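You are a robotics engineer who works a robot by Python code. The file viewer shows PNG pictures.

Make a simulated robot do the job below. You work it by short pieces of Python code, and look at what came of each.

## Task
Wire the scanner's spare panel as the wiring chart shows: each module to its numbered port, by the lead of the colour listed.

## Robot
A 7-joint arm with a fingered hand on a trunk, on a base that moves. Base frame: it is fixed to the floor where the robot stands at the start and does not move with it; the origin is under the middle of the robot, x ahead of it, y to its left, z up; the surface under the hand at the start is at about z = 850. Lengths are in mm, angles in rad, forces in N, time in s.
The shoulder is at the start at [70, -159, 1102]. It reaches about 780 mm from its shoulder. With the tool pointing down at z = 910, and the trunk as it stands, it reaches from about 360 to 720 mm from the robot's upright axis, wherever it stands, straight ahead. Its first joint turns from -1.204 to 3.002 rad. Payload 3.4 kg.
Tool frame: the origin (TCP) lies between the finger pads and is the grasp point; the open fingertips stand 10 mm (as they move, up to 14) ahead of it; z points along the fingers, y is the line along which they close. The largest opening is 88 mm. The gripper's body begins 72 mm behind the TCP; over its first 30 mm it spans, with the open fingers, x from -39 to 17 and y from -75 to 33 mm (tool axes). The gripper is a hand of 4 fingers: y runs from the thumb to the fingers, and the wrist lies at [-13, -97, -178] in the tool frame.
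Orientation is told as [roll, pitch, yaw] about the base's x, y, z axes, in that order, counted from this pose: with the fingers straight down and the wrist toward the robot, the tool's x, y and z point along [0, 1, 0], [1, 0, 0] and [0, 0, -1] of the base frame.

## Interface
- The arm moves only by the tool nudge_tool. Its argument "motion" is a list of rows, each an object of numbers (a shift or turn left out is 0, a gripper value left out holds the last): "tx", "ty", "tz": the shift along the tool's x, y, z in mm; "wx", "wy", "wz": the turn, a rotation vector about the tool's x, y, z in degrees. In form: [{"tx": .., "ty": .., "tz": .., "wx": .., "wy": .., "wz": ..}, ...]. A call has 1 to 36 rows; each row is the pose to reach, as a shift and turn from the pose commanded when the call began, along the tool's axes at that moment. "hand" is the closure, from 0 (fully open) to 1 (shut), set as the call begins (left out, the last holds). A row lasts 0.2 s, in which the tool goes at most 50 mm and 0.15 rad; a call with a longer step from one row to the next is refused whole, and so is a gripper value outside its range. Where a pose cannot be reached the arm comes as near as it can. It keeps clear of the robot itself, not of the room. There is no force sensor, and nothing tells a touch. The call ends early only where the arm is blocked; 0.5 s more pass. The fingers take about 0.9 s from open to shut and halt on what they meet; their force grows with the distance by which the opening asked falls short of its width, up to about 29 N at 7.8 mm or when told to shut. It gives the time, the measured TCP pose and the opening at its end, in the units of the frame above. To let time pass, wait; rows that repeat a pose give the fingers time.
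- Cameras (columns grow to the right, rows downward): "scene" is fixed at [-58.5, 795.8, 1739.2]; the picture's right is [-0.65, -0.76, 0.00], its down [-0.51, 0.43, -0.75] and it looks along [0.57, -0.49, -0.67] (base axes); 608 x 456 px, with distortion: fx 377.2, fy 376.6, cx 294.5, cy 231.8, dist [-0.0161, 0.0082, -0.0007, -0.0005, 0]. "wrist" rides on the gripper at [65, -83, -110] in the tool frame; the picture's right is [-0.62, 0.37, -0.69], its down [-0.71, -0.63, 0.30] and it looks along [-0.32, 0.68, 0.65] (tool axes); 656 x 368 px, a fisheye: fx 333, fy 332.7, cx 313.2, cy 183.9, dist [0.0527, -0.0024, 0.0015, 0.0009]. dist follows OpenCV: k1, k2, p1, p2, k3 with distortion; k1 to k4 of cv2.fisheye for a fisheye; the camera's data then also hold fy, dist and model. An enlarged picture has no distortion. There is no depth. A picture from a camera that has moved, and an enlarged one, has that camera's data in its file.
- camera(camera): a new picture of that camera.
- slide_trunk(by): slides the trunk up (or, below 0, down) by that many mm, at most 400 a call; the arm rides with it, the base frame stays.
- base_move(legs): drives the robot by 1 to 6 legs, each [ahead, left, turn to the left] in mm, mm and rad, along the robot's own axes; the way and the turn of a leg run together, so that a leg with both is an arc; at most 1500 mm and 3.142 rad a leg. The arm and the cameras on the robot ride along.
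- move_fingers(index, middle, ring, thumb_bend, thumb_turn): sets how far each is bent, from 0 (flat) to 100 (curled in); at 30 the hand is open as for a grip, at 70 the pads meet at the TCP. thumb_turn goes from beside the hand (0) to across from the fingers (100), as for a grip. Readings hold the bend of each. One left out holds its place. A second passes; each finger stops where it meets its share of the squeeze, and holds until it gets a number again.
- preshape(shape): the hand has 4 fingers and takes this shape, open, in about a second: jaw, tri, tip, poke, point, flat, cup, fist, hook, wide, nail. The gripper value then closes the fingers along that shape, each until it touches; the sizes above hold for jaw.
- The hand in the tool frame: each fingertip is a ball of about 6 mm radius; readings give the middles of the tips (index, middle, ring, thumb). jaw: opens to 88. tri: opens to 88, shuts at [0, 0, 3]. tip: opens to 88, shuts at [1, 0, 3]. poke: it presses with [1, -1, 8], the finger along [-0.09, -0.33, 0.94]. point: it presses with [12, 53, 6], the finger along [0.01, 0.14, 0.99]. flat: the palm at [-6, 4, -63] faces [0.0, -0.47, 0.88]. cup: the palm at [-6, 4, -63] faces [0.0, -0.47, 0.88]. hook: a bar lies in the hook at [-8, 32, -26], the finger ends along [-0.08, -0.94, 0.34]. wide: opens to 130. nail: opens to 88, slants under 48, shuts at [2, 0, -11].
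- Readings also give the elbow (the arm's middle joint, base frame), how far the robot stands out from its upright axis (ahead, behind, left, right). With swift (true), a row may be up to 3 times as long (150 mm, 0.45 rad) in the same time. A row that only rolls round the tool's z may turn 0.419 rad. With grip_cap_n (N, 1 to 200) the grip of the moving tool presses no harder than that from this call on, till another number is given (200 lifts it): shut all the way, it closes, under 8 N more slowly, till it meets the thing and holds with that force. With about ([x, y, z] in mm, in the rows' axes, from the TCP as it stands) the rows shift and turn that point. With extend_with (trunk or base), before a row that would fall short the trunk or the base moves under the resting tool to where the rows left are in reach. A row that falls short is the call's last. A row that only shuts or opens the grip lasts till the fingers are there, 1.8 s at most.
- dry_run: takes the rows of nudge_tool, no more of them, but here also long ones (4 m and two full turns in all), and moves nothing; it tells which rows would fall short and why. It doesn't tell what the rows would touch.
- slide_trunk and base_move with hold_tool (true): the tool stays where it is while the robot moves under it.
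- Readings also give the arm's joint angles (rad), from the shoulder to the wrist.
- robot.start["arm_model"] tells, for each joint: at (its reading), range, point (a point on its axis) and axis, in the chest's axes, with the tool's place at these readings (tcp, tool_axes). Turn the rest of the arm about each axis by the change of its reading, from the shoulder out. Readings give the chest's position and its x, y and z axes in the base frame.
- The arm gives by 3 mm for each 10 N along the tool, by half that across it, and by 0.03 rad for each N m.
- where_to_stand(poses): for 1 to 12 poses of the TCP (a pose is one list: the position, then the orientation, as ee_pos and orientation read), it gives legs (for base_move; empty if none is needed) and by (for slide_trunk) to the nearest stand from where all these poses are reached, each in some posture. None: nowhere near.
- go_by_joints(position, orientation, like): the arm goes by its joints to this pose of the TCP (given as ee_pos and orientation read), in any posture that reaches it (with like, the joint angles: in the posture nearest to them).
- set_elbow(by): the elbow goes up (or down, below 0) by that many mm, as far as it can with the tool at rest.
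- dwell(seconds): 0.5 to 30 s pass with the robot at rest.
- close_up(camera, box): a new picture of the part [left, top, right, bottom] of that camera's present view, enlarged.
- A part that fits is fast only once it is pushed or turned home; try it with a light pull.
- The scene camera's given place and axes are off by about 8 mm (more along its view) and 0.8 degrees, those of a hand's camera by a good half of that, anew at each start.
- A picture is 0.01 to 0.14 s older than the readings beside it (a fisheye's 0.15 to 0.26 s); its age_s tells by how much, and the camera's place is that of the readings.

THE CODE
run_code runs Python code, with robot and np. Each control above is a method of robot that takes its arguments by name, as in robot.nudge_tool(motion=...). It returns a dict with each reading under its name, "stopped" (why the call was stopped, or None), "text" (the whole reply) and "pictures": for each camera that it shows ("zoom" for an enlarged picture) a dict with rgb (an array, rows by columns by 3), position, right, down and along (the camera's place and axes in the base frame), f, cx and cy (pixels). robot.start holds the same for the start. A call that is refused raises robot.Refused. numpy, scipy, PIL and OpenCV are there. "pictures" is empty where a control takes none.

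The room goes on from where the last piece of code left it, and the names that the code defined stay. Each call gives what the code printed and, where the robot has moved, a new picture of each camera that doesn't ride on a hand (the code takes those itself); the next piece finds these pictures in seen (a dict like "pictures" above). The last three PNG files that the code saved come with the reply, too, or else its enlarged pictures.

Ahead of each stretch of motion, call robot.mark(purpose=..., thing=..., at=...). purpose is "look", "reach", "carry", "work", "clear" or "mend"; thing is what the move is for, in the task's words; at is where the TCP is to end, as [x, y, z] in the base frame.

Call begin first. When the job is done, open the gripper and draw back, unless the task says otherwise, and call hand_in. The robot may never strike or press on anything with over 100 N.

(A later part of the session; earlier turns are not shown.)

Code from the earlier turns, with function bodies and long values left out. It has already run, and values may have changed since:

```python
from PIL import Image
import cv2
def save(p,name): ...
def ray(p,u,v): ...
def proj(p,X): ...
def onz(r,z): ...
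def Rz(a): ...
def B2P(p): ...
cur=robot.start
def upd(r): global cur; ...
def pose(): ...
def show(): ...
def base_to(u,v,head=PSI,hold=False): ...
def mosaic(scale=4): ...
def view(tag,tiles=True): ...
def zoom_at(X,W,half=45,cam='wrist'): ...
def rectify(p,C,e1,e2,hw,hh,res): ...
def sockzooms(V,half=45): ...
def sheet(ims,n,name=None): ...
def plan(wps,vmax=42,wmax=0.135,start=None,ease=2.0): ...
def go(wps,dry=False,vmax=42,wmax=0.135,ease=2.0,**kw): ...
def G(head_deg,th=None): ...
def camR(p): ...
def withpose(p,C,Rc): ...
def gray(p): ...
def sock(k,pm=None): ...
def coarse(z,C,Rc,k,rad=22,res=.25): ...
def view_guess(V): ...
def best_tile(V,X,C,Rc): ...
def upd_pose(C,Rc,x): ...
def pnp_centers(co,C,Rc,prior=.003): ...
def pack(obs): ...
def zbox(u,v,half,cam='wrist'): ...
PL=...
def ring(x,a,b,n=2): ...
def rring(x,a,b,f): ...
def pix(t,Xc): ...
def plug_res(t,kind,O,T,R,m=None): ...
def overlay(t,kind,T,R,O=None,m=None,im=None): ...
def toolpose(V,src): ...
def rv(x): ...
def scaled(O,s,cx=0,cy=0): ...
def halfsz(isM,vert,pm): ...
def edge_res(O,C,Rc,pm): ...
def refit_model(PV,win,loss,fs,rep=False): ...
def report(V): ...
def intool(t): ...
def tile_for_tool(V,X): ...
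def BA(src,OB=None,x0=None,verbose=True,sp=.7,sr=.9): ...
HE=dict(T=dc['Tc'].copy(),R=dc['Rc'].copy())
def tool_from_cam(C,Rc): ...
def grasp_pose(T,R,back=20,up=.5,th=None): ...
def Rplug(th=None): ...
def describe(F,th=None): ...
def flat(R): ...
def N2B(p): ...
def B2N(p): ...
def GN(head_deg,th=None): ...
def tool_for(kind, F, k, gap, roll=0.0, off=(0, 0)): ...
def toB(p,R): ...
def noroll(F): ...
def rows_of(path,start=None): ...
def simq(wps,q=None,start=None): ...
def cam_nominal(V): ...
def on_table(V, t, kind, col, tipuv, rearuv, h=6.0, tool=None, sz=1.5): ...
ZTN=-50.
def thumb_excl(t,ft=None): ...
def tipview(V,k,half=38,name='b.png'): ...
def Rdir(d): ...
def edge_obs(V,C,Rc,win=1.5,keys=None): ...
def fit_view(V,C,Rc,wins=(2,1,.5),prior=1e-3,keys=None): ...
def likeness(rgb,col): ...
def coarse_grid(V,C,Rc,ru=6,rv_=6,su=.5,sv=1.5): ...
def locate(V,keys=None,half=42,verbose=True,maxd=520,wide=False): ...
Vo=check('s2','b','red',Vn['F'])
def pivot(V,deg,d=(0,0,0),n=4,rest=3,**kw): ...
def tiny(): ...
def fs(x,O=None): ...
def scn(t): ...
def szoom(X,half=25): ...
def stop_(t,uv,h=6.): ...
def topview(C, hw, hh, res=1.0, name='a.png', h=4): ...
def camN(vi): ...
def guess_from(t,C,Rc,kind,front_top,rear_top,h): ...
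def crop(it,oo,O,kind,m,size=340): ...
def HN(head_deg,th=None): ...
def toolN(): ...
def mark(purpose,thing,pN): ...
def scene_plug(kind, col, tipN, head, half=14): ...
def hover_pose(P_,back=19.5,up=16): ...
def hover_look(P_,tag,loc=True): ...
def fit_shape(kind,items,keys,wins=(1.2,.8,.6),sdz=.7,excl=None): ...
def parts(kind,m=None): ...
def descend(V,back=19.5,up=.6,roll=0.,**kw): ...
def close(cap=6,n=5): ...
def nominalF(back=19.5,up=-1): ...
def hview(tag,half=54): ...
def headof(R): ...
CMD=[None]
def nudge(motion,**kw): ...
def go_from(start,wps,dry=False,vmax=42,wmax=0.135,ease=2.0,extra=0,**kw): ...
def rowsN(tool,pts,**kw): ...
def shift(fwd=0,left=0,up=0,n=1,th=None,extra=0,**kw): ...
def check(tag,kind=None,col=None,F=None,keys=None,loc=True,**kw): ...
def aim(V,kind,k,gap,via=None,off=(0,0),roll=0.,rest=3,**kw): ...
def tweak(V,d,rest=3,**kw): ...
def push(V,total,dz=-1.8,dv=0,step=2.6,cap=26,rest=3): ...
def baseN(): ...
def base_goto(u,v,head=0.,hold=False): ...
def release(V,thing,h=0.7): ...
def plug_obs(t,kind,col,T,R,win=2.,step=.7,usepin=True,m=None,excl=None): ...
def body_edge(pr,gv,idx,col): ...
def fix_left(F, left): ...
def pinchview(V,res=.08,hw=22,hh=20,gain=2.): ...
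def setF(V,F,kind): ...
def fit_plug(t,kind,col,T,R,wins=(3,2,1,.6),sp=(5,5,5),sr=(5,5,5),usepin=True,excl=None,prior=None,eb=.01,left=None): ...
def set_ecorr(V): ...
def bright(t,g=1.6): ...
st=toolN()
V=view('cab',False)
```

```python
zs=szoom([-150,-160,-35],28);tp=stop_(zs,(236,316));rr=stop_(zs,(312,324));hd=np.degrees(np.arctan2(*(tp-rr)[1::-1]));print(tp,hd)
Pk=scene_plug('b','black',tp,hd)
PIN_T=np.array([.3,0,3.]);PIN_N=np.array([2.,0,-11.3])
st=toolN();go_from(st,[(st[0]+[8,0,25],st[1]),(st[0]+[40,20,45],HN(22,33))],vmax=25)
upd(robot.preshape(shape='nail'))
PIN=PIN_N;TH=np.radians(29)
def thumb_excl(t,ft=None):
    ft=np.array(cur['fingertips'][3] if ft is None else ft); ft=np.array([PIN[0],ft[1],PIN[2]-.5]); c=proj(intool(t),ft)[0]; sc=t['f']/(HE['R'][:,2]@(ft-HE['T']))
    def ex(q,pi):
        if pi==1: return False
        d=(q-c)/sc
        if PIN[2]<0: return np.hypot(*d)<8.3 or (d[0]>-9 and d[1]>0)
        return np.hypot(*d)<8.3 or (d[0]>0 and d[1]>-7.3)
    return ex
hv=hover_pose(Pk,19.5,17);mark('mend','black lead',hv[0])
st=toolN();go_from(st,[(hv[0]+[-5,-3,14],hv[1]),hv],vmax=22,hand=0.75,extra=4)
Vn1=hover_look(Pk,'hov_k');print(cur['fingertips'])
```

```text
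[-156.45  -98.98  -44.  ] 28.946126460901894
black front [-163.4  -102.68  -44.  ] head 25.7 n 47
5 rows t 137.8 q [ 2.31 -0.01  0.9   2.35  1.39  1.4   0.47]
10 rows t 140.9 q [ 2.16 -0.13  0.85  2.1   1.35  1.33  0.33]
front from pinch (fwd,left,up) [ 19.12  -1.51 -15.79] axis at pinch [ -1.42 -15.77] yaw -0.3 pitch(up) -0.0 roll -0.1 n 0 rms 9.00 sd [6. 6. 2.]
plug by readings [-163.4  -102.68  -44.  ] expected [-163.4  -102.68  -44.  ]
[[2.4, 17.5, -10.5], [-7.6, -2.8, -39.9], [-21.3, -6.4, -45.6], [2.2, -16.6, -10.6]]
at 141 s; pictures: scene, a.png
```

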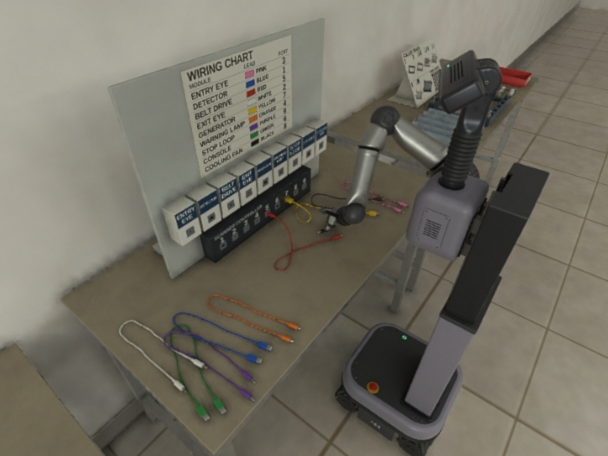

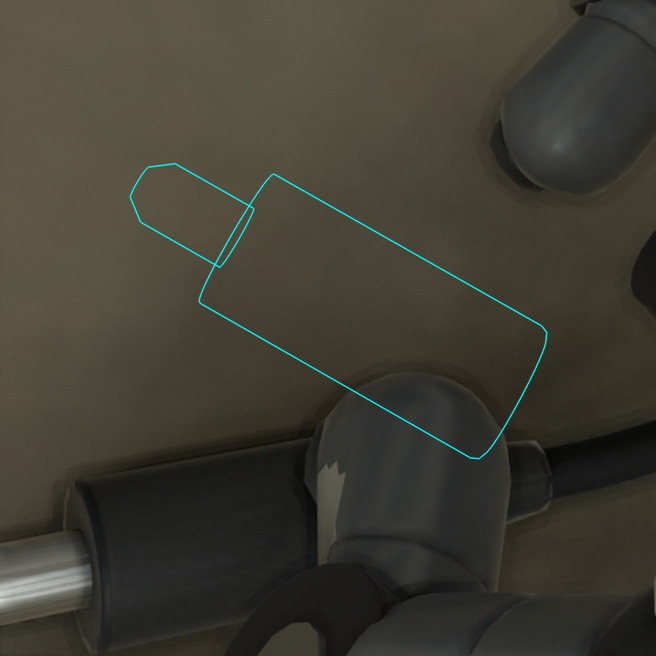

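```python
Vn1['h2']=zbox(275,290,75);save(Vn1['h2'],'a.png');save(szoom([-170,-110,-35],28),'b.png')
```

```text
at 141 s; pictures: a.png, b.png
```

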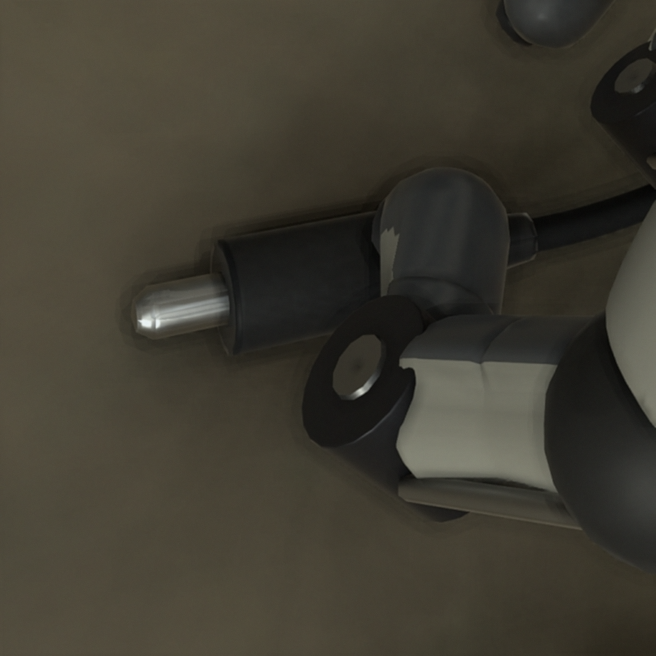

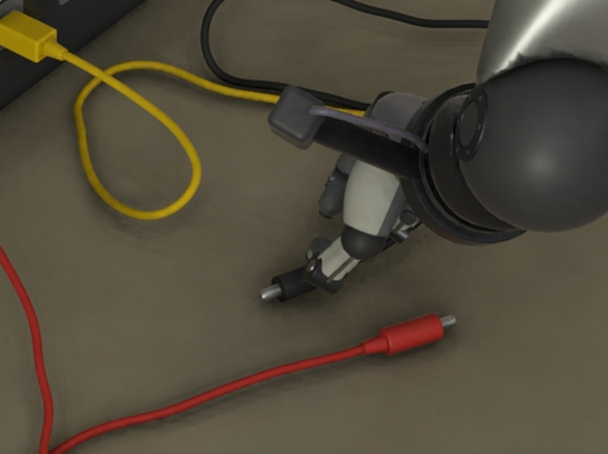

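```python
def plug_from_picks(V,t,kind,col,tipuv,rearuv,h=6.):
    p,R=V.get('toolE') or V['tool'];q=withpose(t,p+R@HE['T'],R@HE['R'])
    A=onz(ray(q,*tipuv),ZTN+h);B=onz(ray(q,*rearuv),ZTN+h);Rp=Rz(np.arctan2(*(A-B)[1::-1]));print('tip',A,'head',np.degrees(np.arctan2(Rp[1,0],Rp[0,0])),'len',np.linalg.norm(A-B))
    return dict(T=A-Rp[:,0]*PL[kind]['l'],R=Rp,kind=kind,col=col)
def hover_look(P_,tag,loc=True):
    V=view(tag,False);V['h']=zoom_at(PIN+Rplug()@[9,0,-14],intool(V['W']),58)
    p,R=toolN();V['toolE']=(p,R)
    F=fit_plug(V['h'],P_['kind'],P_['col'],R.T@(P_['T']-p),R.T@P_['R'],wins=(5,3,2,1,.6),sp=(6,6,.7),sr=(1,1.,8),excl=thumb_excl(V['h']),eb=1.5 if P_['col'] in('black','white') else .3)
    V['F']=F;describe(F);print('plug by readings',p+R@F['T'],'expected',P_['T']);Image.fromarray(F['im']).save('a.png');return V
Pk=plug_from_picks(Vn1,Vn1['h2'],'b','black',(133,315),(535,237))
hv=hover_pose(Pk,19.5,16);st=toolN()
go_from(st,[((st[0]+hv[0])/2+[0,0,5],HN(45)),hv],vmax=22,extra=4)
Vn1=hover_look(Pk,'hov_k')
```

```text
tip [-175.8   -69.02  -44.  ] head 67.41747639257065 len 46.26961618059654
12 rows t 143.4 q [2.26 0.03 0.68 2.34 0.69 1.   0.12]
front from pinch (fwd,left,up) [ 20.03  -1.06 -15.81] axis at pinch [ -1.2  -15.65] yaw 0.4 pitch(up) -0.4 roll -0.3 n 128 rms 0.20 sd [0.04 0.25 0.41]
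plug by readings [-179.61  -77.41  -44.19] expected [-179.31  -77.45  -44.  ]
at 143 s; pictures: scene, a.png
```

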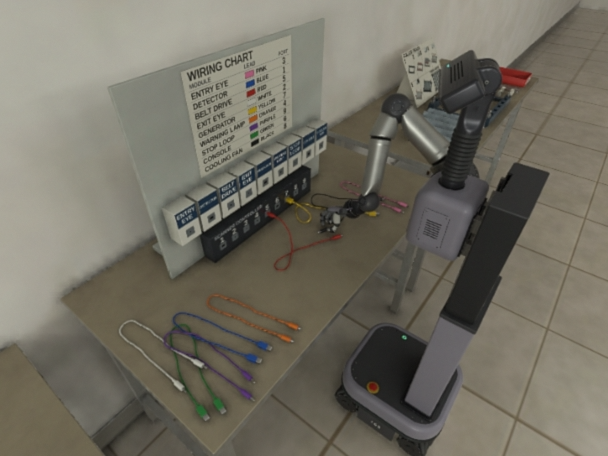

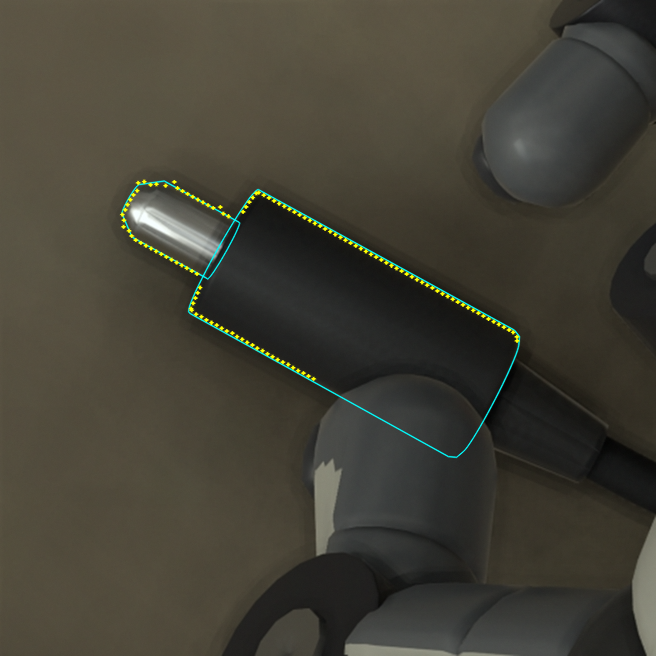

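```python
descend(Vn1,back=20,up=-.5,extra=3)
KW=dict(sr=(3,4,4),eb=1.5)
Vn2=check('n_at','b','black',nominalF(20),loc=True,**KW);print(Vn2['F']['eb'],toolN()[0]-CMD[0][0],cur['fingertips'])
sheet([Vn2['F']['im'],bright(szoom(Vn2['tool'][0],14))],2,'a.png')
```

```text
7 rows t 145.1 q [2.2  0.01 0.66 2.31 0.64 1.03 0.14]
panel n 53 rms 0.17  tool [-186.43  -90.98  -55.11] true-cmd [-1.91  0.62 -0.64] [ 0.2  -0.52 -0.15] ee-true [ 2.64 -0.09  2.09]
front from pinch (fwd,left,up) [20.11 -0.12 -0.74] axis at pinch [-0.39 -1.2 ] yaw 0.8 pitch(up) 1.3 roll -0.0 n 158 rms 0.50 sd [0.03 0.22 0.31]
 -> p6 tip [-176.78  -13.38  -44.78] front [-180.16  -21.86  -44.99] yaw,pitch [53.22  1.32] roll -0.6 gap 22.0
-1.8289849799384414 [-0.54 -0.78  0.39] [[2.4, 17.5, -10.5], [-7.6, -2.8, -39.9], [-20.9, -5.5, -45.5], [2.1, -17.6, -11.6]]
at 145 s; pictures: scene, a.png
```

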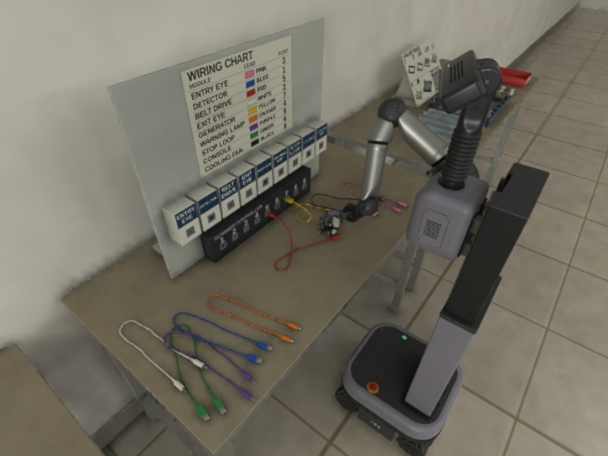

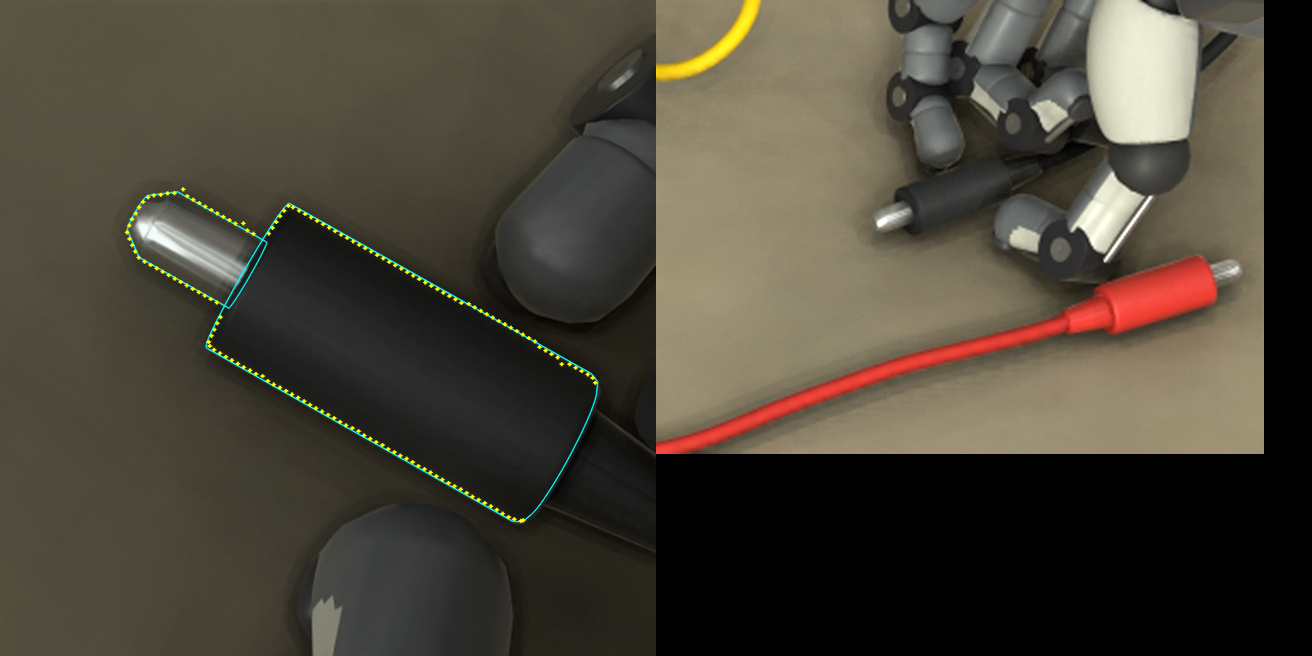

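```python
shift(0,0,-1.2,extra=3)
Vn3=check('n_at','b','black',Vn2['F'],loc=True,**KW);ims=[Vn3['F']['im']]
close(6,5)
Vn4=check('n_cl','b','black',Vn3['F'],loc=True,**KW);ims.append(Vn4['F']['im']);print(cur['fingertips'],cur['bend'])
shift(0,0,9,extra=4)
Vn5=check('n_up','b','black',Vn4['F'],loc=True,**KW);ims.append(Vn5['F']['im']);print(cur['fingertips'],cur['bend'])
sheet([cv2.resize(np.clip(i*1.5,0,255).astype(np.uint8),(437,437)) for i in ims],3,'a.png');Image.fromarray(bright(szoom(Vn2['tool'][0],14))).save('b.png')
```

```text
panel n 53 rms 0.18  tool [-186.38  -91.77  -54.75] true-cmd [-1.86 -0.16  0.92] [ 0.14 -0.23 -0.12] ee-true [ 1.55 -0.53  1.63]
front from pinch (fwd,left,up) [20.1   0.26 -0.16] axis at pinch [-0.1  -0.75] yaw 1.0 pitch(up) 1.7 roll -0.0 n 158 rms 0.42 sd [0.03 0.21 0.3 ]
 -> p6 tip [-177.08  -14.    -43.85] front [-180.42  -22.5   -44.09] yaw,pitch [53.31  1.55] roll -0.4 gap 23.4
panel n 53 rms 0.20  tool [-186.56  -91.47  -55.7 ] true-cmd [-2.04  0.14 -0.03] [ 0.17 -0.43 -0.1 ] ee-true [ 1.75 -0.74  2.18]
front from pinch (fwd,left,up) [19.84  5.43 -0.38] axis at pinch [ 3.61 -0.46] yaw 5.3 pitch(up) 0.2 roll -0.1 n 109 rms 0.36 sd [0.05 0.29 0.46]
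 -> p6 tip [-182.82  -11.74  -45.27] front [-185.52  -20.46  -45.29] yaw,pitch [54.74  0.14] roll -0.6 gap 5.6
[[2.7, 5.9, -10.8], [-6.6, -3.2, -44.4], [-20.3, -4.7, -49.8], [2.0, -14.7, -11.8]] [75.0, 97.0, 98.0, 50.0, 100.0]
panel n 67 rms 0.25  tool [-185.47  -90.91  -47.33] true-cmd [-0.94  0.63 -0.66] [ 0.05 -0.17 -0.43] ee-true [1.01 0.07 1.81]
front from pinch (fwd,left,up) [20.18  5.81 -1.11] axis at pinch [ 3.45 -1.33] yaw 6.7 pitch(up) 0.6 roll -0.1 n 112 rms 0.34 sd [0.03 0.22 0.34]
 -> p6 tip [-181.96  -10.66  -37.63] front [-184.5   -19.44  -37.69] yaw,pitch [55.04  0.36] roll -0.4 gap 4.7
[[2.7, 5.9, -10.8], [-7.5, -3.9, -46.4], [-21.0, -5.3, -52.0], [1.6, -13.9, -10.8]] [75.0, 98.0, 100.0, 50.0, 100.0]
at 149 s; pictures: scene, a.png, b.png
```

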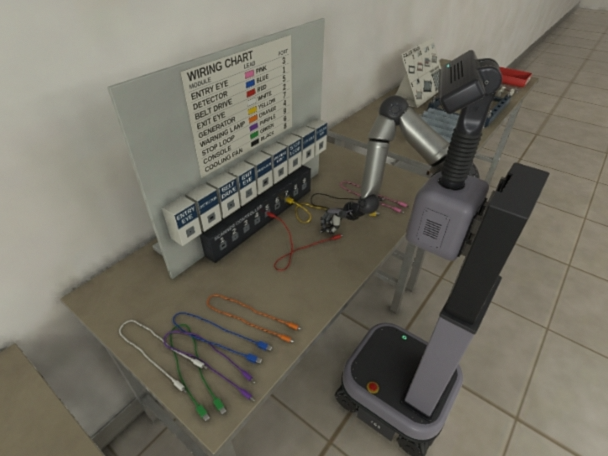

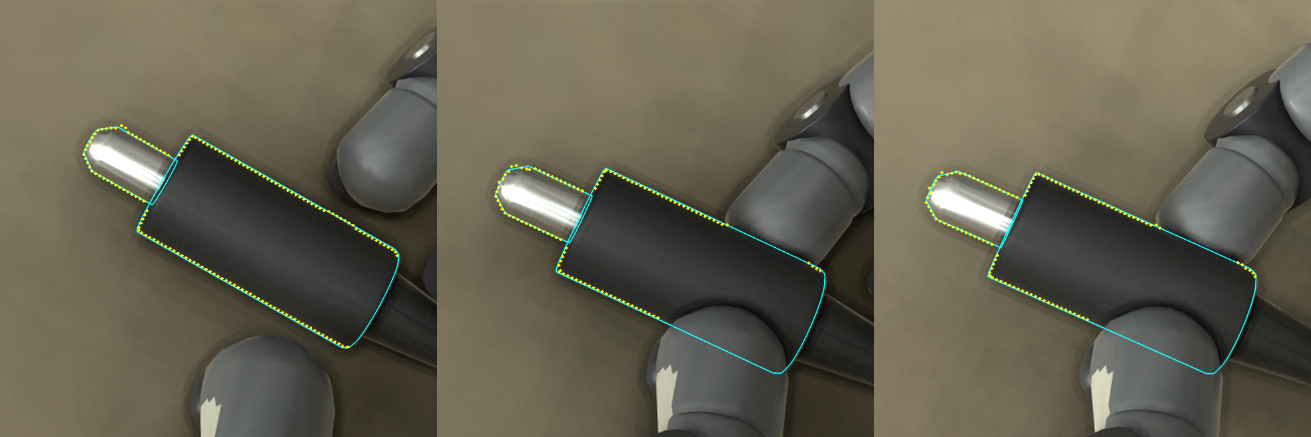

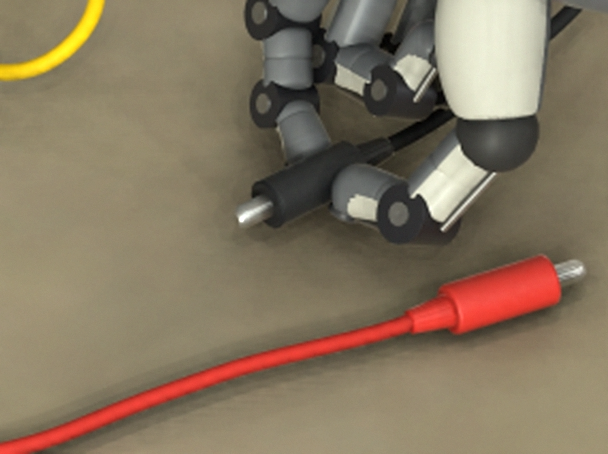

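```python
shift(0,0,0,extra=6,grip_cap_n=24)
Vn6=check('n_hi','b','black',Vn5['F'],loc=False,**KW);ims=[Vn6['F']['im']];print(cur['finger_gap'],cur['fingertips'],cur['bend'])
upd(robot.dwell(seconds=2))
Vn7=check('n_hi','b','black',Vn6['F'],loc=False,**KW);ims.append(Vn7['F']['im']);print(cur['finger_gap'],cur['fingertips'],cur['bend'])
sheet([cv2.resize(np.clip(i*1.5,0,255).astype(np.uint8),(437,437)) for i in ims]+[bright(szoom(Vn2['tool'][0],14))[:437,100:537]],3,'a.png')
```

```text
front from pinch (fwd,left,up) [19.97  5.42 -1.36] axis at pinch [ 3.55 -1.61] yaw 5.3 pitch(up) 0.7 roll -0.1 n 110 rms 0.24 sd [0.03 0.22 0.34]
3.8 [[2.9, 5.0, -10.2], [-7.3, -1.5, -49.2], [-21.5, -3.6, -54.6], [1.6, -13.9, -10.8]] [75.0, 100.0, 100.0, 50.0, 100.0]
front from pinch (fwd,left,up) [19.98  5.42 -1.37] axis at pinch [ 3.55 -1.63] yaw 5.4 pitch(up) 0.7 roll -0.1 n 109 rms 0.25 sd [0.03 0.22 0.34]
3.8 [[2.9, 5.0, -10.2], [-7.3, -1.5, -49.2], [-21.5, -3.6, -54.6], [1.6, -13.9, -10.8]] [75.0, 100.0, 100.0, 50.0, 100.0]
at 153 s; pictures: scene, a.png
```

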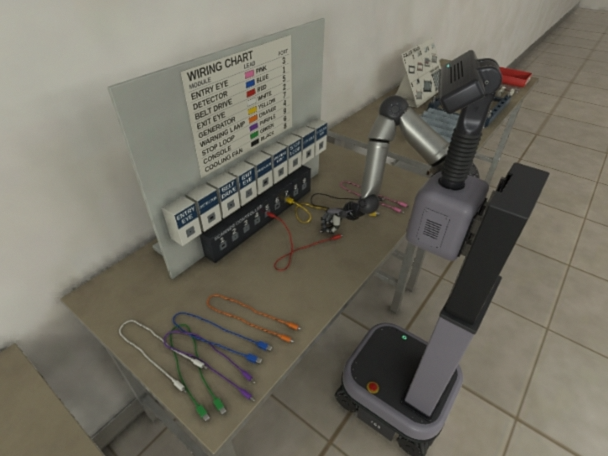

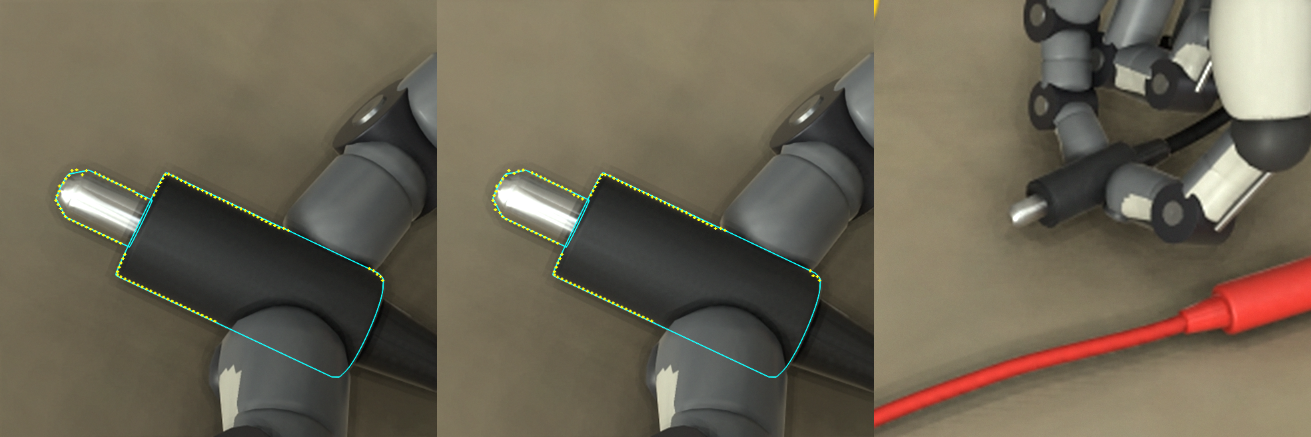

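```python
def camfront(p,R):
    C=p+R@HE['T'];A=R@HE['R'];return C[0]-7*A[0,2]+9.5*(abs(A[0,0])+abs(A[0,1]))+8*abs(A[0,2])
def tool_tilt(kind,F,k,gap,yaw=0.,pitch=0.,off=(0,0)):
    F=F if kind=='u' else noroll(F);Rp=Rz(np.radians(yaw))@rv([0,-np.radians(pitch),0]);R=Rp@F['R'].T
    T=sock(k)+[-gap,off[0],off[1]]-Rp[:,0]*PL[kind]['l'];return T-R@F['T'],R
Fk=Vn7['F']
for y,pt in ((0,0),(3,3),(4,4),(5,5)): print(y,pt,camfront(*tool_tilt('b',Fk,'p8',-2,y,pt)))
print('red at s2',camfront(*Vo['tool']))
st=toolN();end=tool_tilt('b',Fk,'p8',8,4,4)
mark('carry','black lead',tool_tilt('b',Fk,'p8',-9)[0])
go_from(st,[(st[0]+[0,0,35],st[1]),(np.array([-140,-135,25.]),HN(35,31)),(end[0]+[-30,-3,8],end[1]),end],extra=3,vmax=35,grip_cap_n=8)
Vn8=check('pre8','b','black',Fk,**KW);print(camfront(*Vn8['tool']))
```

```text
0 0 2.012697194537864
3 3 -8.574264773146862
4 4 -11.889065618875275
5 5 -15.191840660045708
red at s2 5.064511739427673
16 rows t 155.9 q [ 2.09 -0.12  0.67  1.52  1.64  1.33  0.07]
panel n 73 rms 0.27  tool [ -32.88 -166.38  -10.99] true-cmd [-1.12  0.54 -0.36] [0.25 0.01 0.31] ee-true [0.74 2.01 2.37]
front from pinch (fwd,left,up) [20.28  5.84 -0.54] axis at pinch [ 4.04 -0.95] yaw 5.1 pitch(up) 1.1 roll -0.1 n 112 rms 0.34 sd [0.03 0.24 0.38]
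 -> p8 tip [-7.74  1.74  0.95] front [-16.82   1.1    0.26] yaw,pitch [3.96 4.36] roll -0.1 gap 3.9
-22.154844390913496
at 156 s; pictures: scene, a.png
```

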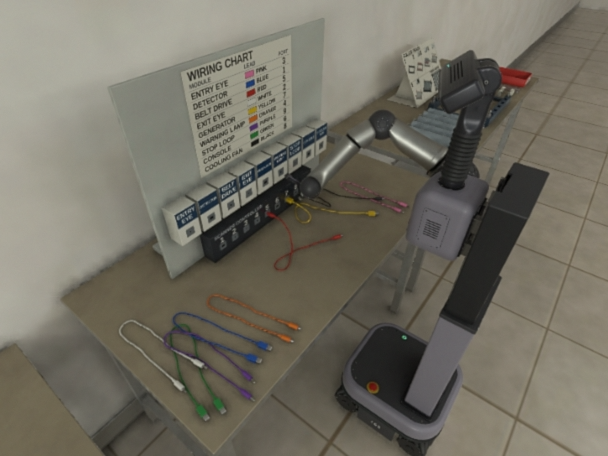

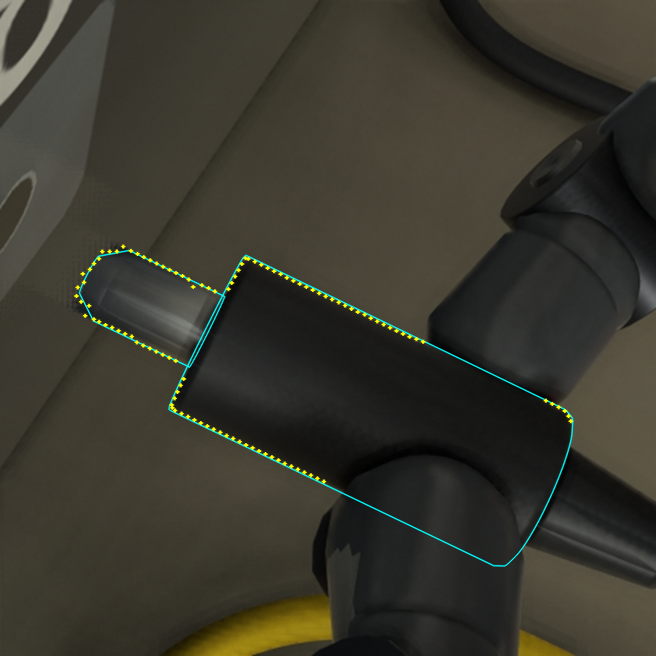

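```python
def aim(V,kind,k,gap,via=None,off=(0,0),yaw=0,pitch=0,rest=3,**kw):
    wp=[tool_tilt(kind,V['F'],k,g,yaw,pitch,off) for g in ([via] if via is not None else [])+[gap]]
    return go_from(V['tool'],wp,vmax=kw.pop('vmax',3),wmax=.06,ease=.6,extra=rest,**kw)
mark('work','black lead',tool_tilt('b',Fk,'p8',-9)[0])
KW=dict(sr=(3,4,4),eb=1.5,left=(3.9,.35))
aim(Vn8,'b','p8',2.0,via=5,yaw=3,pitch=3,off=(.1,.1))
Vn9=check('m8','b','black',Vn8['F'],**KW)
e=Vn9['tip']-sock('p8')
if np.hypot(e[1],e[2])>.45:
    tweak(Vn9,[max(-1.1-e[0],.3),.1-e[1],.1-e[2]]);Vn9=check('m8','b','black',Vn9['F'],**KW)
```

```text
6 rows t 157.2 q [ 2.07 -0.11  0.67  1.47  1.67  1.35  0.02]
panel n 69 rms 0.21  tool [ -27.77 -167.74  -10.89] true-cmd [-1.37  0.41 -0.01] [ 0.09 -0.    0.11] ee-true [1.36 1.9  1.37]
front from pinch (fwd,left,up) [20.34  5.64 -1.1 ] axis at pinch [ 3.98 -1.47] yaw 4.7 pitch(up) 1.1 roll -0.1 n 112 rms 0.25 sd [0.03 0.18 0.28]
 -> p8 tip [-2.17 -0.38 -0.13] front [-11.28  -0.76  -0.59] yaw,pitch [2.42 2.92] roll -0.1 gap 3.9
at 157 s; pictures: scene, a.png
```

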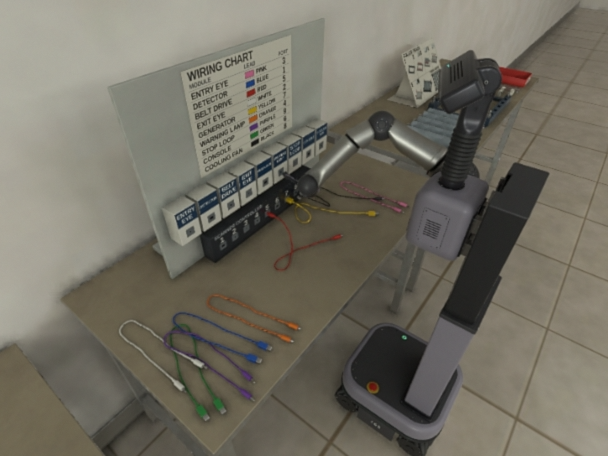

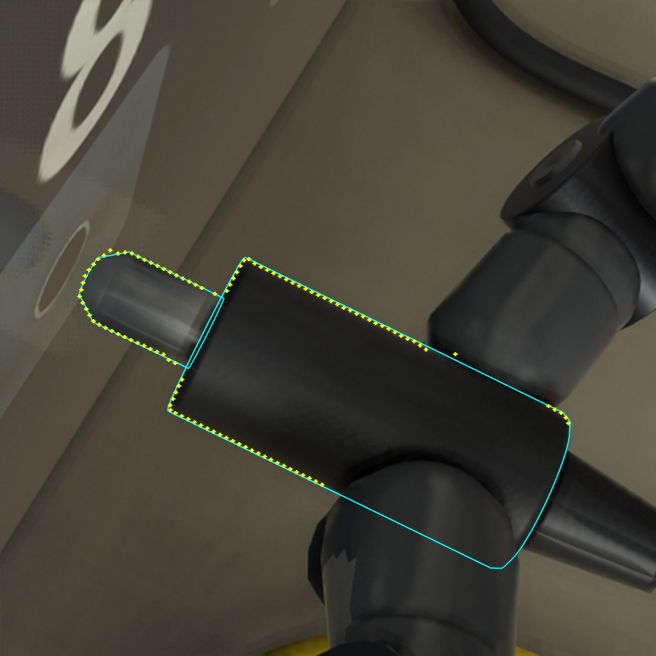

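```python
rowsN(Vn9['tool'],[[1,.45,.2],[2.4,.45,.2],[3.8,.6,.3],[5.3,.9,.4]]+[[5.3,.9,.4]]*3,grip_cap_n=14)
Vn10=check('m8','b','black',Vn9['F'],usepin=5,**KW);print(camfront(*Vn10['tool']))
```

```text
panel n 63 rms 0.19  tool [ -23.13 -167.64  -10.66] true-cmd [-2.03 -0.38 -0.18] [ 0.29 -0.06  0.08] ee-true [0.63 1.48 0.34]
front from pinch (fwd,left,up) [19.67  5.92 -0.91] axis at pinch [ 3.75 -1.15] yaw 6.3 pitch(up) 0.7 roll -0.1 n 83 rms 0.31 sd [0.06 0.35 0.54]
 -> p8 tip [1.78 0.24 0.25] front [-7.32 -0.4  -0.16] yaw,pitch [4.01 2.62] roll -0.0 gap 3.7
-7.8469847026761315
at 159 s; pictures: scene, a.png
```

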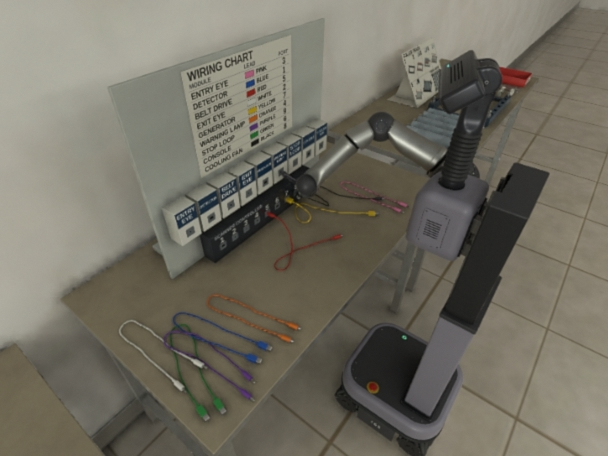

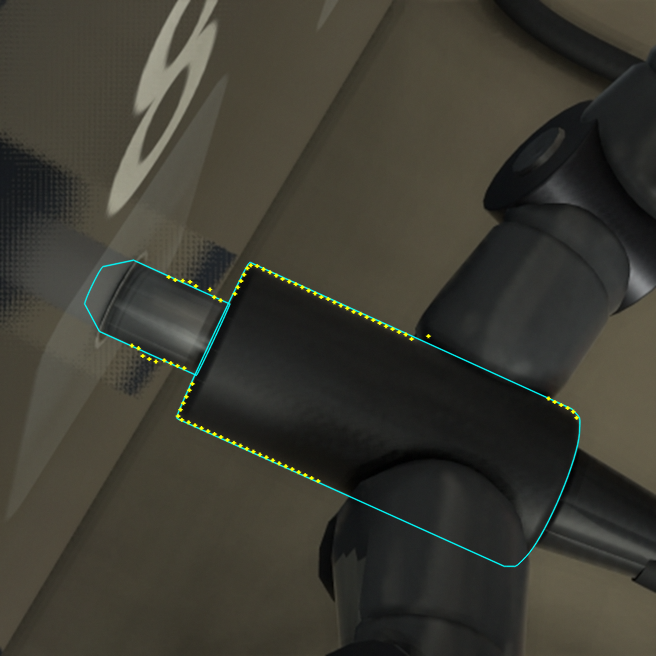

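```python
def pinchN(V):
    p,R=V['tool'];F=V['F'];s=(F['T']-PIN)@F['R'][:,0];return p+R@(F['T']-F['R'][:,0]*s)
def pivot(V,deg,d=(0,0,0),n=3,rest=3,**kw):
    p,R=V['tool'];c=pinchN(V);cl=R.T@(c-p);path=[]
    for k in range(1,n+1):
        R2=R@rv([0,np.radians(deg)*k/n,0]);path.append((c+np.array(d)*k/n-R2@cl,R2))
    rows=rows_of(path,(p,R));rows+=[rows[-1]]*rest
    nudge(rows,**kw);p1,R1=path[-1];tip=V['tip']+[d[0]*.4,0,0];dd=tip-(c+d);dd/=np.linalg.norm(dd);T=c+np.array(d)+dd*((V['F']['T']-PIN)@V['F']['R'][:,0])
    return dict(T=R1.T@(T-p1),R=R1.T@Rdir(dd))
c=pinchN(Vn10)-sock('p8');print(c)
Fg=pivot(Vn10,5,[1.5,.2-c[1],-.3-c[2]],grip_cap_n=18)
Vn11=check('m8','b','black',Fg,usepin=4,**KW);print(camfront(*Vn11['tool']))
```

```text
[-27.43  -1.81  -1.09]
panel n 64 rms 0.18  tool [ -21.74 -165.73   -9.36] true-cmd [-2.96 -0.45 -0.08] [ 0.02  0.4  -0.  ] ee-true [0.39 1.39 1.44]
front from pinch (fwd,left,up) [19.52  4.48 -3.25] axis at pinch [ 3.94 -0.78] yaw 1.6 pitch(up) -7.2 roll -0.1 n 81 rms 0.41 sd [0.06 0.35 0.53]
 -> p8 tip [ 2.4  -0.   -0.15] front [-6.74  0.12 -0.03] yaw,pitch [-0.8  -0.74] roll -0.3 gap 3.4
-16.64016513907386
at 160 s; pictures: scene, a.png
```

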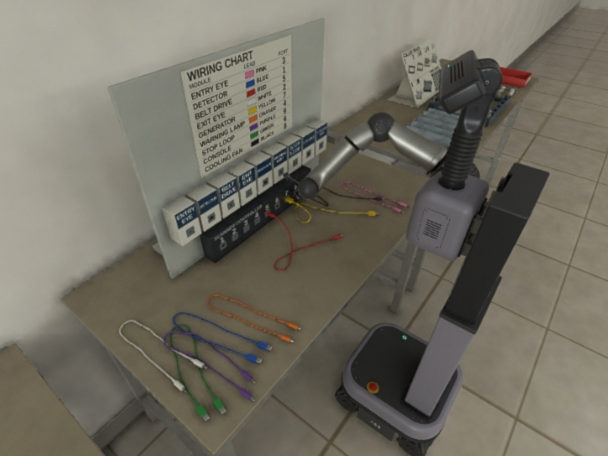

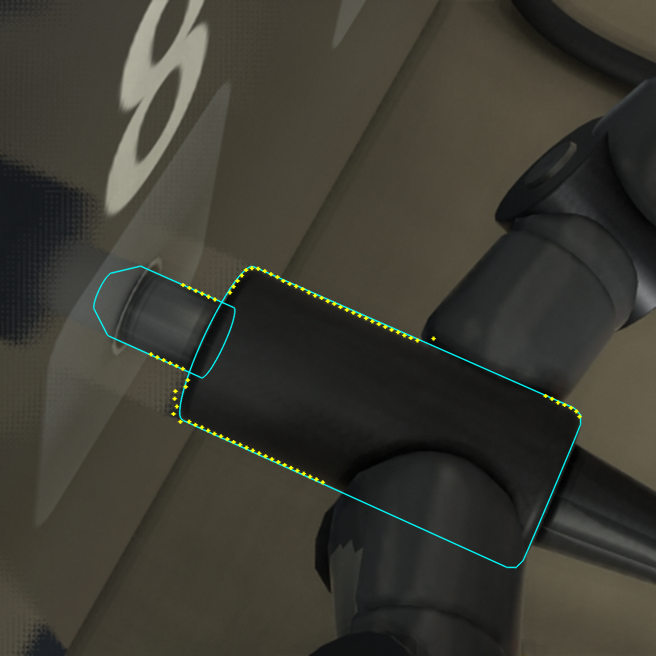

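```python
push(Vn11,11.5,dz=-1.4,cap=200,step=2.4)
Vn12=check('m8','b','black',Vn11['F'],usepin=False,**KW);print(cur['fingertips'])
```

```text
panel n 59 rms 0.14  tool [ -14.21 -165.64   -9.95] true-cmd [-6.93 -0.36  0.65] [ 0.41  0.1  -0.07] ee-true [ 2.19  1.7  -0.07]
front from pinch (fwd,left,up) [17.09  4.9  -1.64] axis at pinch [ 3.65 -0.79] yaw 4.2 pitch(up) -2.8 roll 0.1 n 62 rms 0.40 sd [0.08 0.34 0.53]
 -> p8 tip [7.28 0.93 1.43] front [-1.83  0.66  0.81] yaw,pitch [1.72 3.94] roll 0.0 gap 1.8
[[2.9, 5.0, -10.2], [-7.1, -0.6, -49.3], [-21.4, -2.8, -54.6], [0.5, -12.3, -12.4]]
at 162 s; pictures: scene, a.png
```

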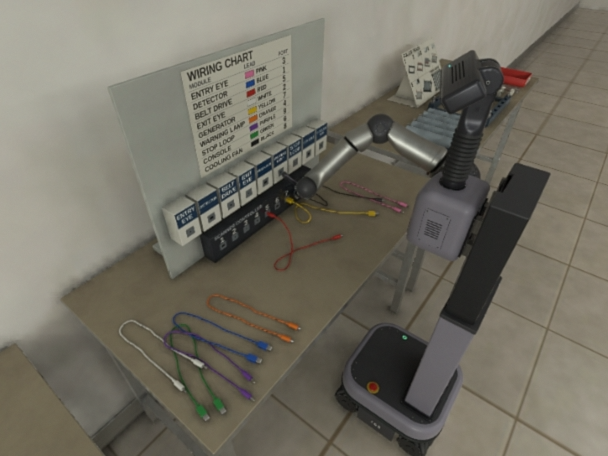

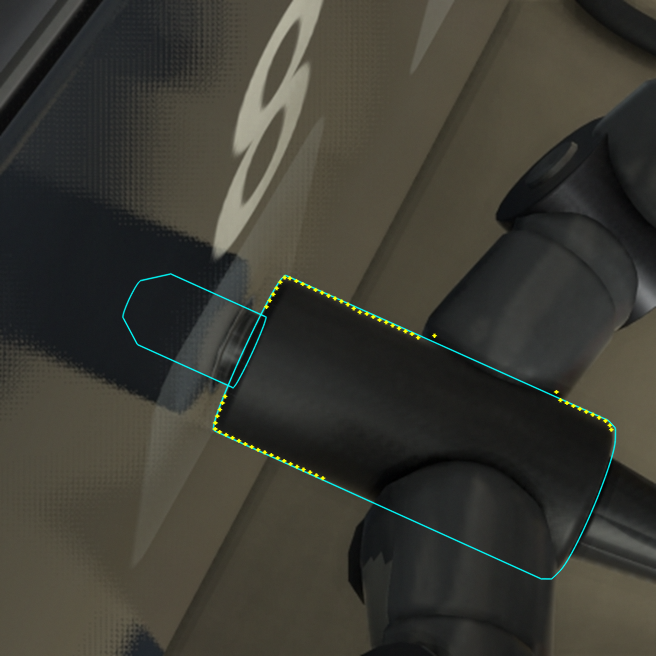

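```python
print(pinchN(Vn12)-sock('p8'))
rowsN(Vn12['tool'],[[2,0,.1],[4,0,.1]]+[[4,0,.1]]*3)
Vn13=check('m8','b','black',Vn12['F'],usepin=False,**KW);print(pinchN(Vn13)-sock('p8'))
```

```text
[-19.24   0.13  -0.39]
panel n 60 rms 0.14  tool [ -12.74 -165.17   -9.25] true-cmd [-9.47  0.1   1.25] [ 0.5   0.14 -0.09] ee-true [ 1.18  1.55 -0.27]
front from pinch (fwd,left,up) [17.45  5.18 -1.17] axis at pinch [ 3.97 -0.02] yaw 4.0 pitch(up) -3.8 roll 0.1 n 55 rms 0.34 sd [0.07 0.49 0.75]
 -> p8 tip [9.09 1.61 2.49] front [-0.03  1.37  2.02] yaw,pitch [1.47 2.96] roll 0.2 gap 1.7
[-17.81   0.92   1.1 ]
at 163 s; pictures: scene, a.png
```

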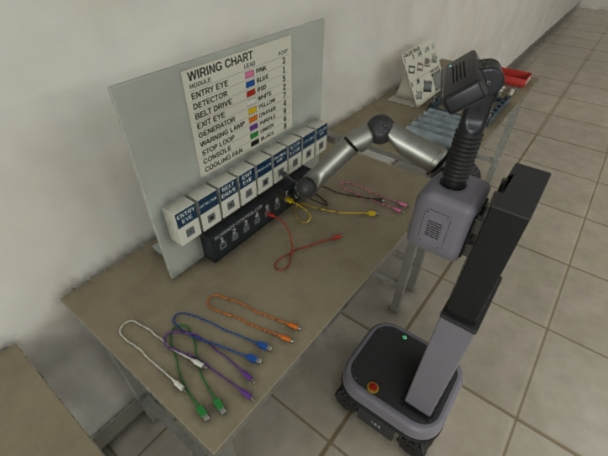

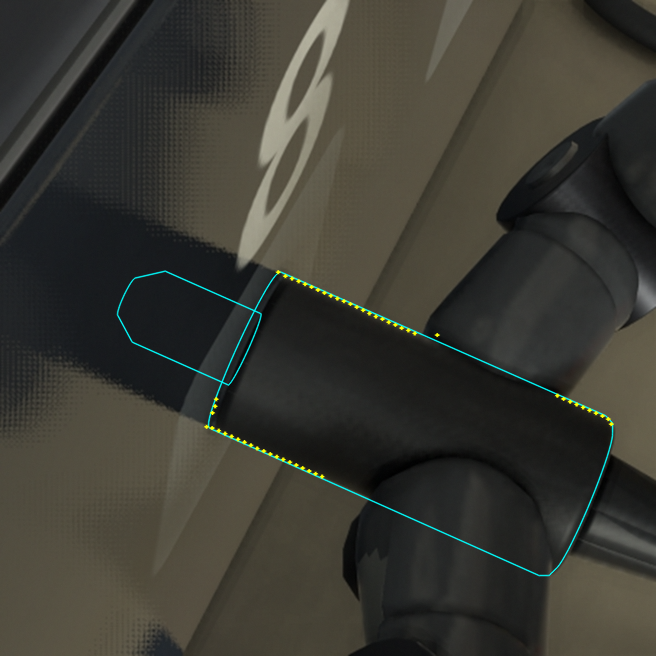

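```python
rowsN(Vn13['tool'],[[-3,0,.3],[-6.5,0,.6],[-10.5,0,1]]+[[-10.5,0,1]]*3)
Vn14=check('m8','b','black',Vn13['F'],usepin=False,**KW)
topview([-220,-300],260,220,.8,'b.png',h=3)
```

```text
panel n 57 rms 0.16  tool [ -14.24 -165.01   -9.91] true-cmd [-0.46  0.27 -0.39] [ 0.39  0.14 -0.06] ee-true [1.39 1.53 0.89]
front from pinch (fwd,left,up) [19.07  5.   -0.98] axis at pinch [3.95 0.05] yaw 3.2 pitch(up) -3.1 roll 0.1 n 62 rms 0.53 sd [0.1  0.53 0.81]
 -> p8 tip [9.15 1.43 2.3 ] front [0.04 1.31 1.72] yaw,pitch [0.72 3.62] roll 0.1 gap 1.5
at 164 s; pictures: scene, a.png, b.png
```

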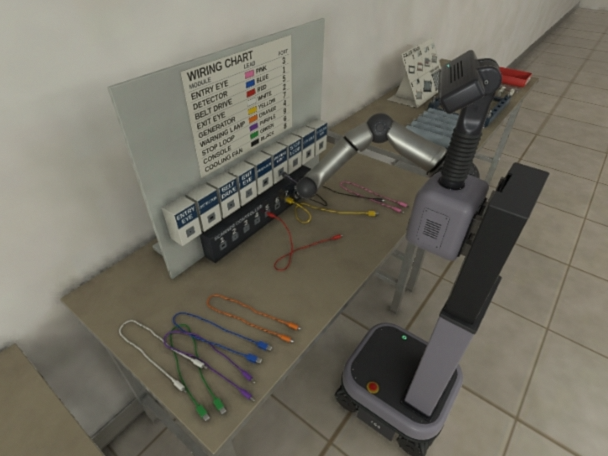

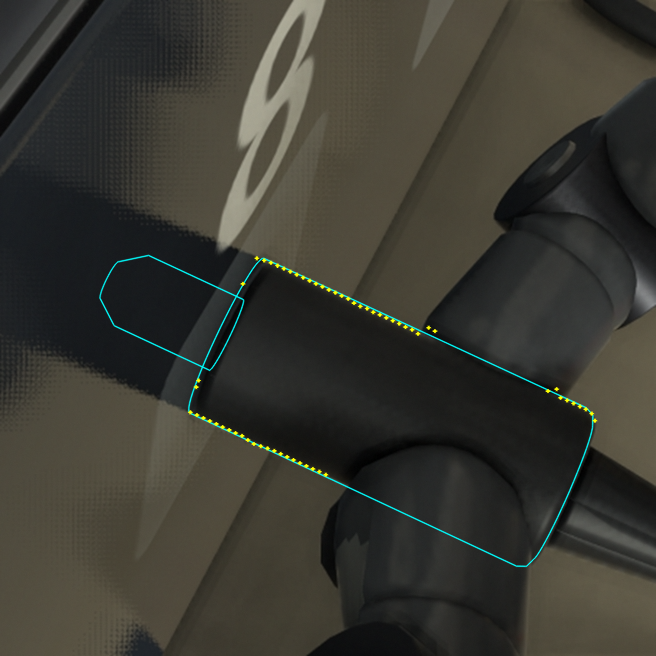

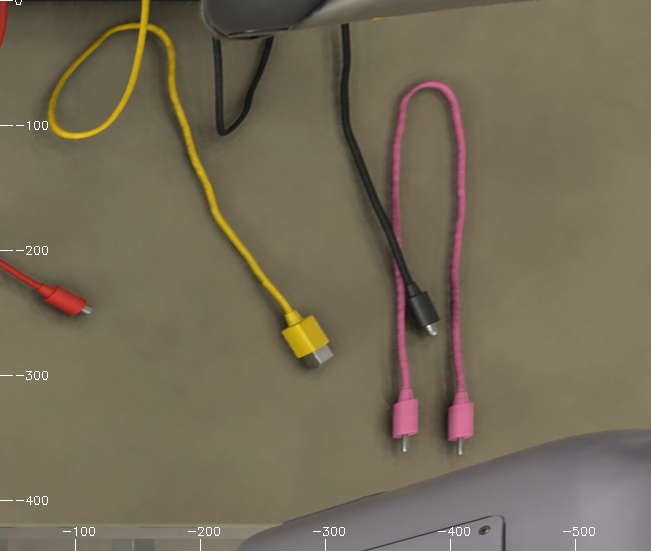

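```python
Pk=scene_plug('b','black',(-266,-383),200);Pp1=scene_plug('j','pink',(-360,-362),180);Pp2=scene_plug('j','pink',(-362,-407),180)
zs=szoom([-235,-375,-44],14);Image.fromarray(bright(zs,1.4)).save('a.png')
topview([-240,-380],50,50,.25,'b.png',h=2.5)
```

```text
black front [-261.61 -378.16  -44.  ] head -154.7 n 34
pink front [-348.96 -359.66  -44.  ] head 179.6 n 61
pink front [-351.36 -403.64  -44.  ] head 179.7 n 60
at 164 s; pictures: a.png, b.png
```

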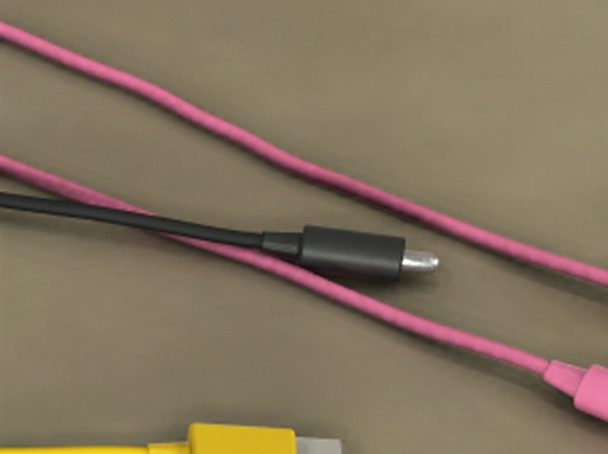

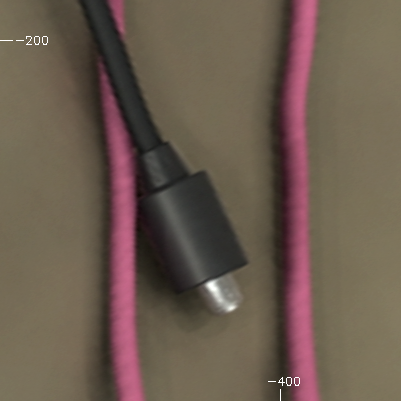

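```python
release(Vn14,'black lead',0.68)
hv=hover_pose(Pp1,20,17);mark('reach','pink lead',hv[0]);st=Vn14['tool'];set_ecorr(Vn14)
wp=[(st[0]+[-10,0,20],st[1]),(np.array([-115,-185,70.]),HN(-22)),(np.array([-240,-270,75.]),HN(-90)),(hv[0]+[10,8,40],HN(-162)),hv]
rows=rows_of(plan(wp,45,.145,start=st),st)
nudge(rows[:4]) if False else None
go_from(st,wp,extra=4,wmax=.145,vmax=45)
Vp1=hover_look(Pp1,'hov_p');save(szoom([-100,-150,-20],45),'b.png')
```

```text
29 rows t 171.9 q [ 2.76  1.26 -0.09  2.12  2.47  1.17  1.92]
front from pinch (fwd,left,up) [ 19.4   -2.38 -16.95] axis at pinch [ -2.23 -16.87] yaw -0.5 pitch(up) -0.2 roll -0.1 n 144 rms 0.15 sd [0.04 0.22 0.36]
plug by readings [-348.31 -361.64  -44.71] expected [-348.96 -359.66  -44.  ]
at 172 s; pictures: scene, a.png, b.png
```

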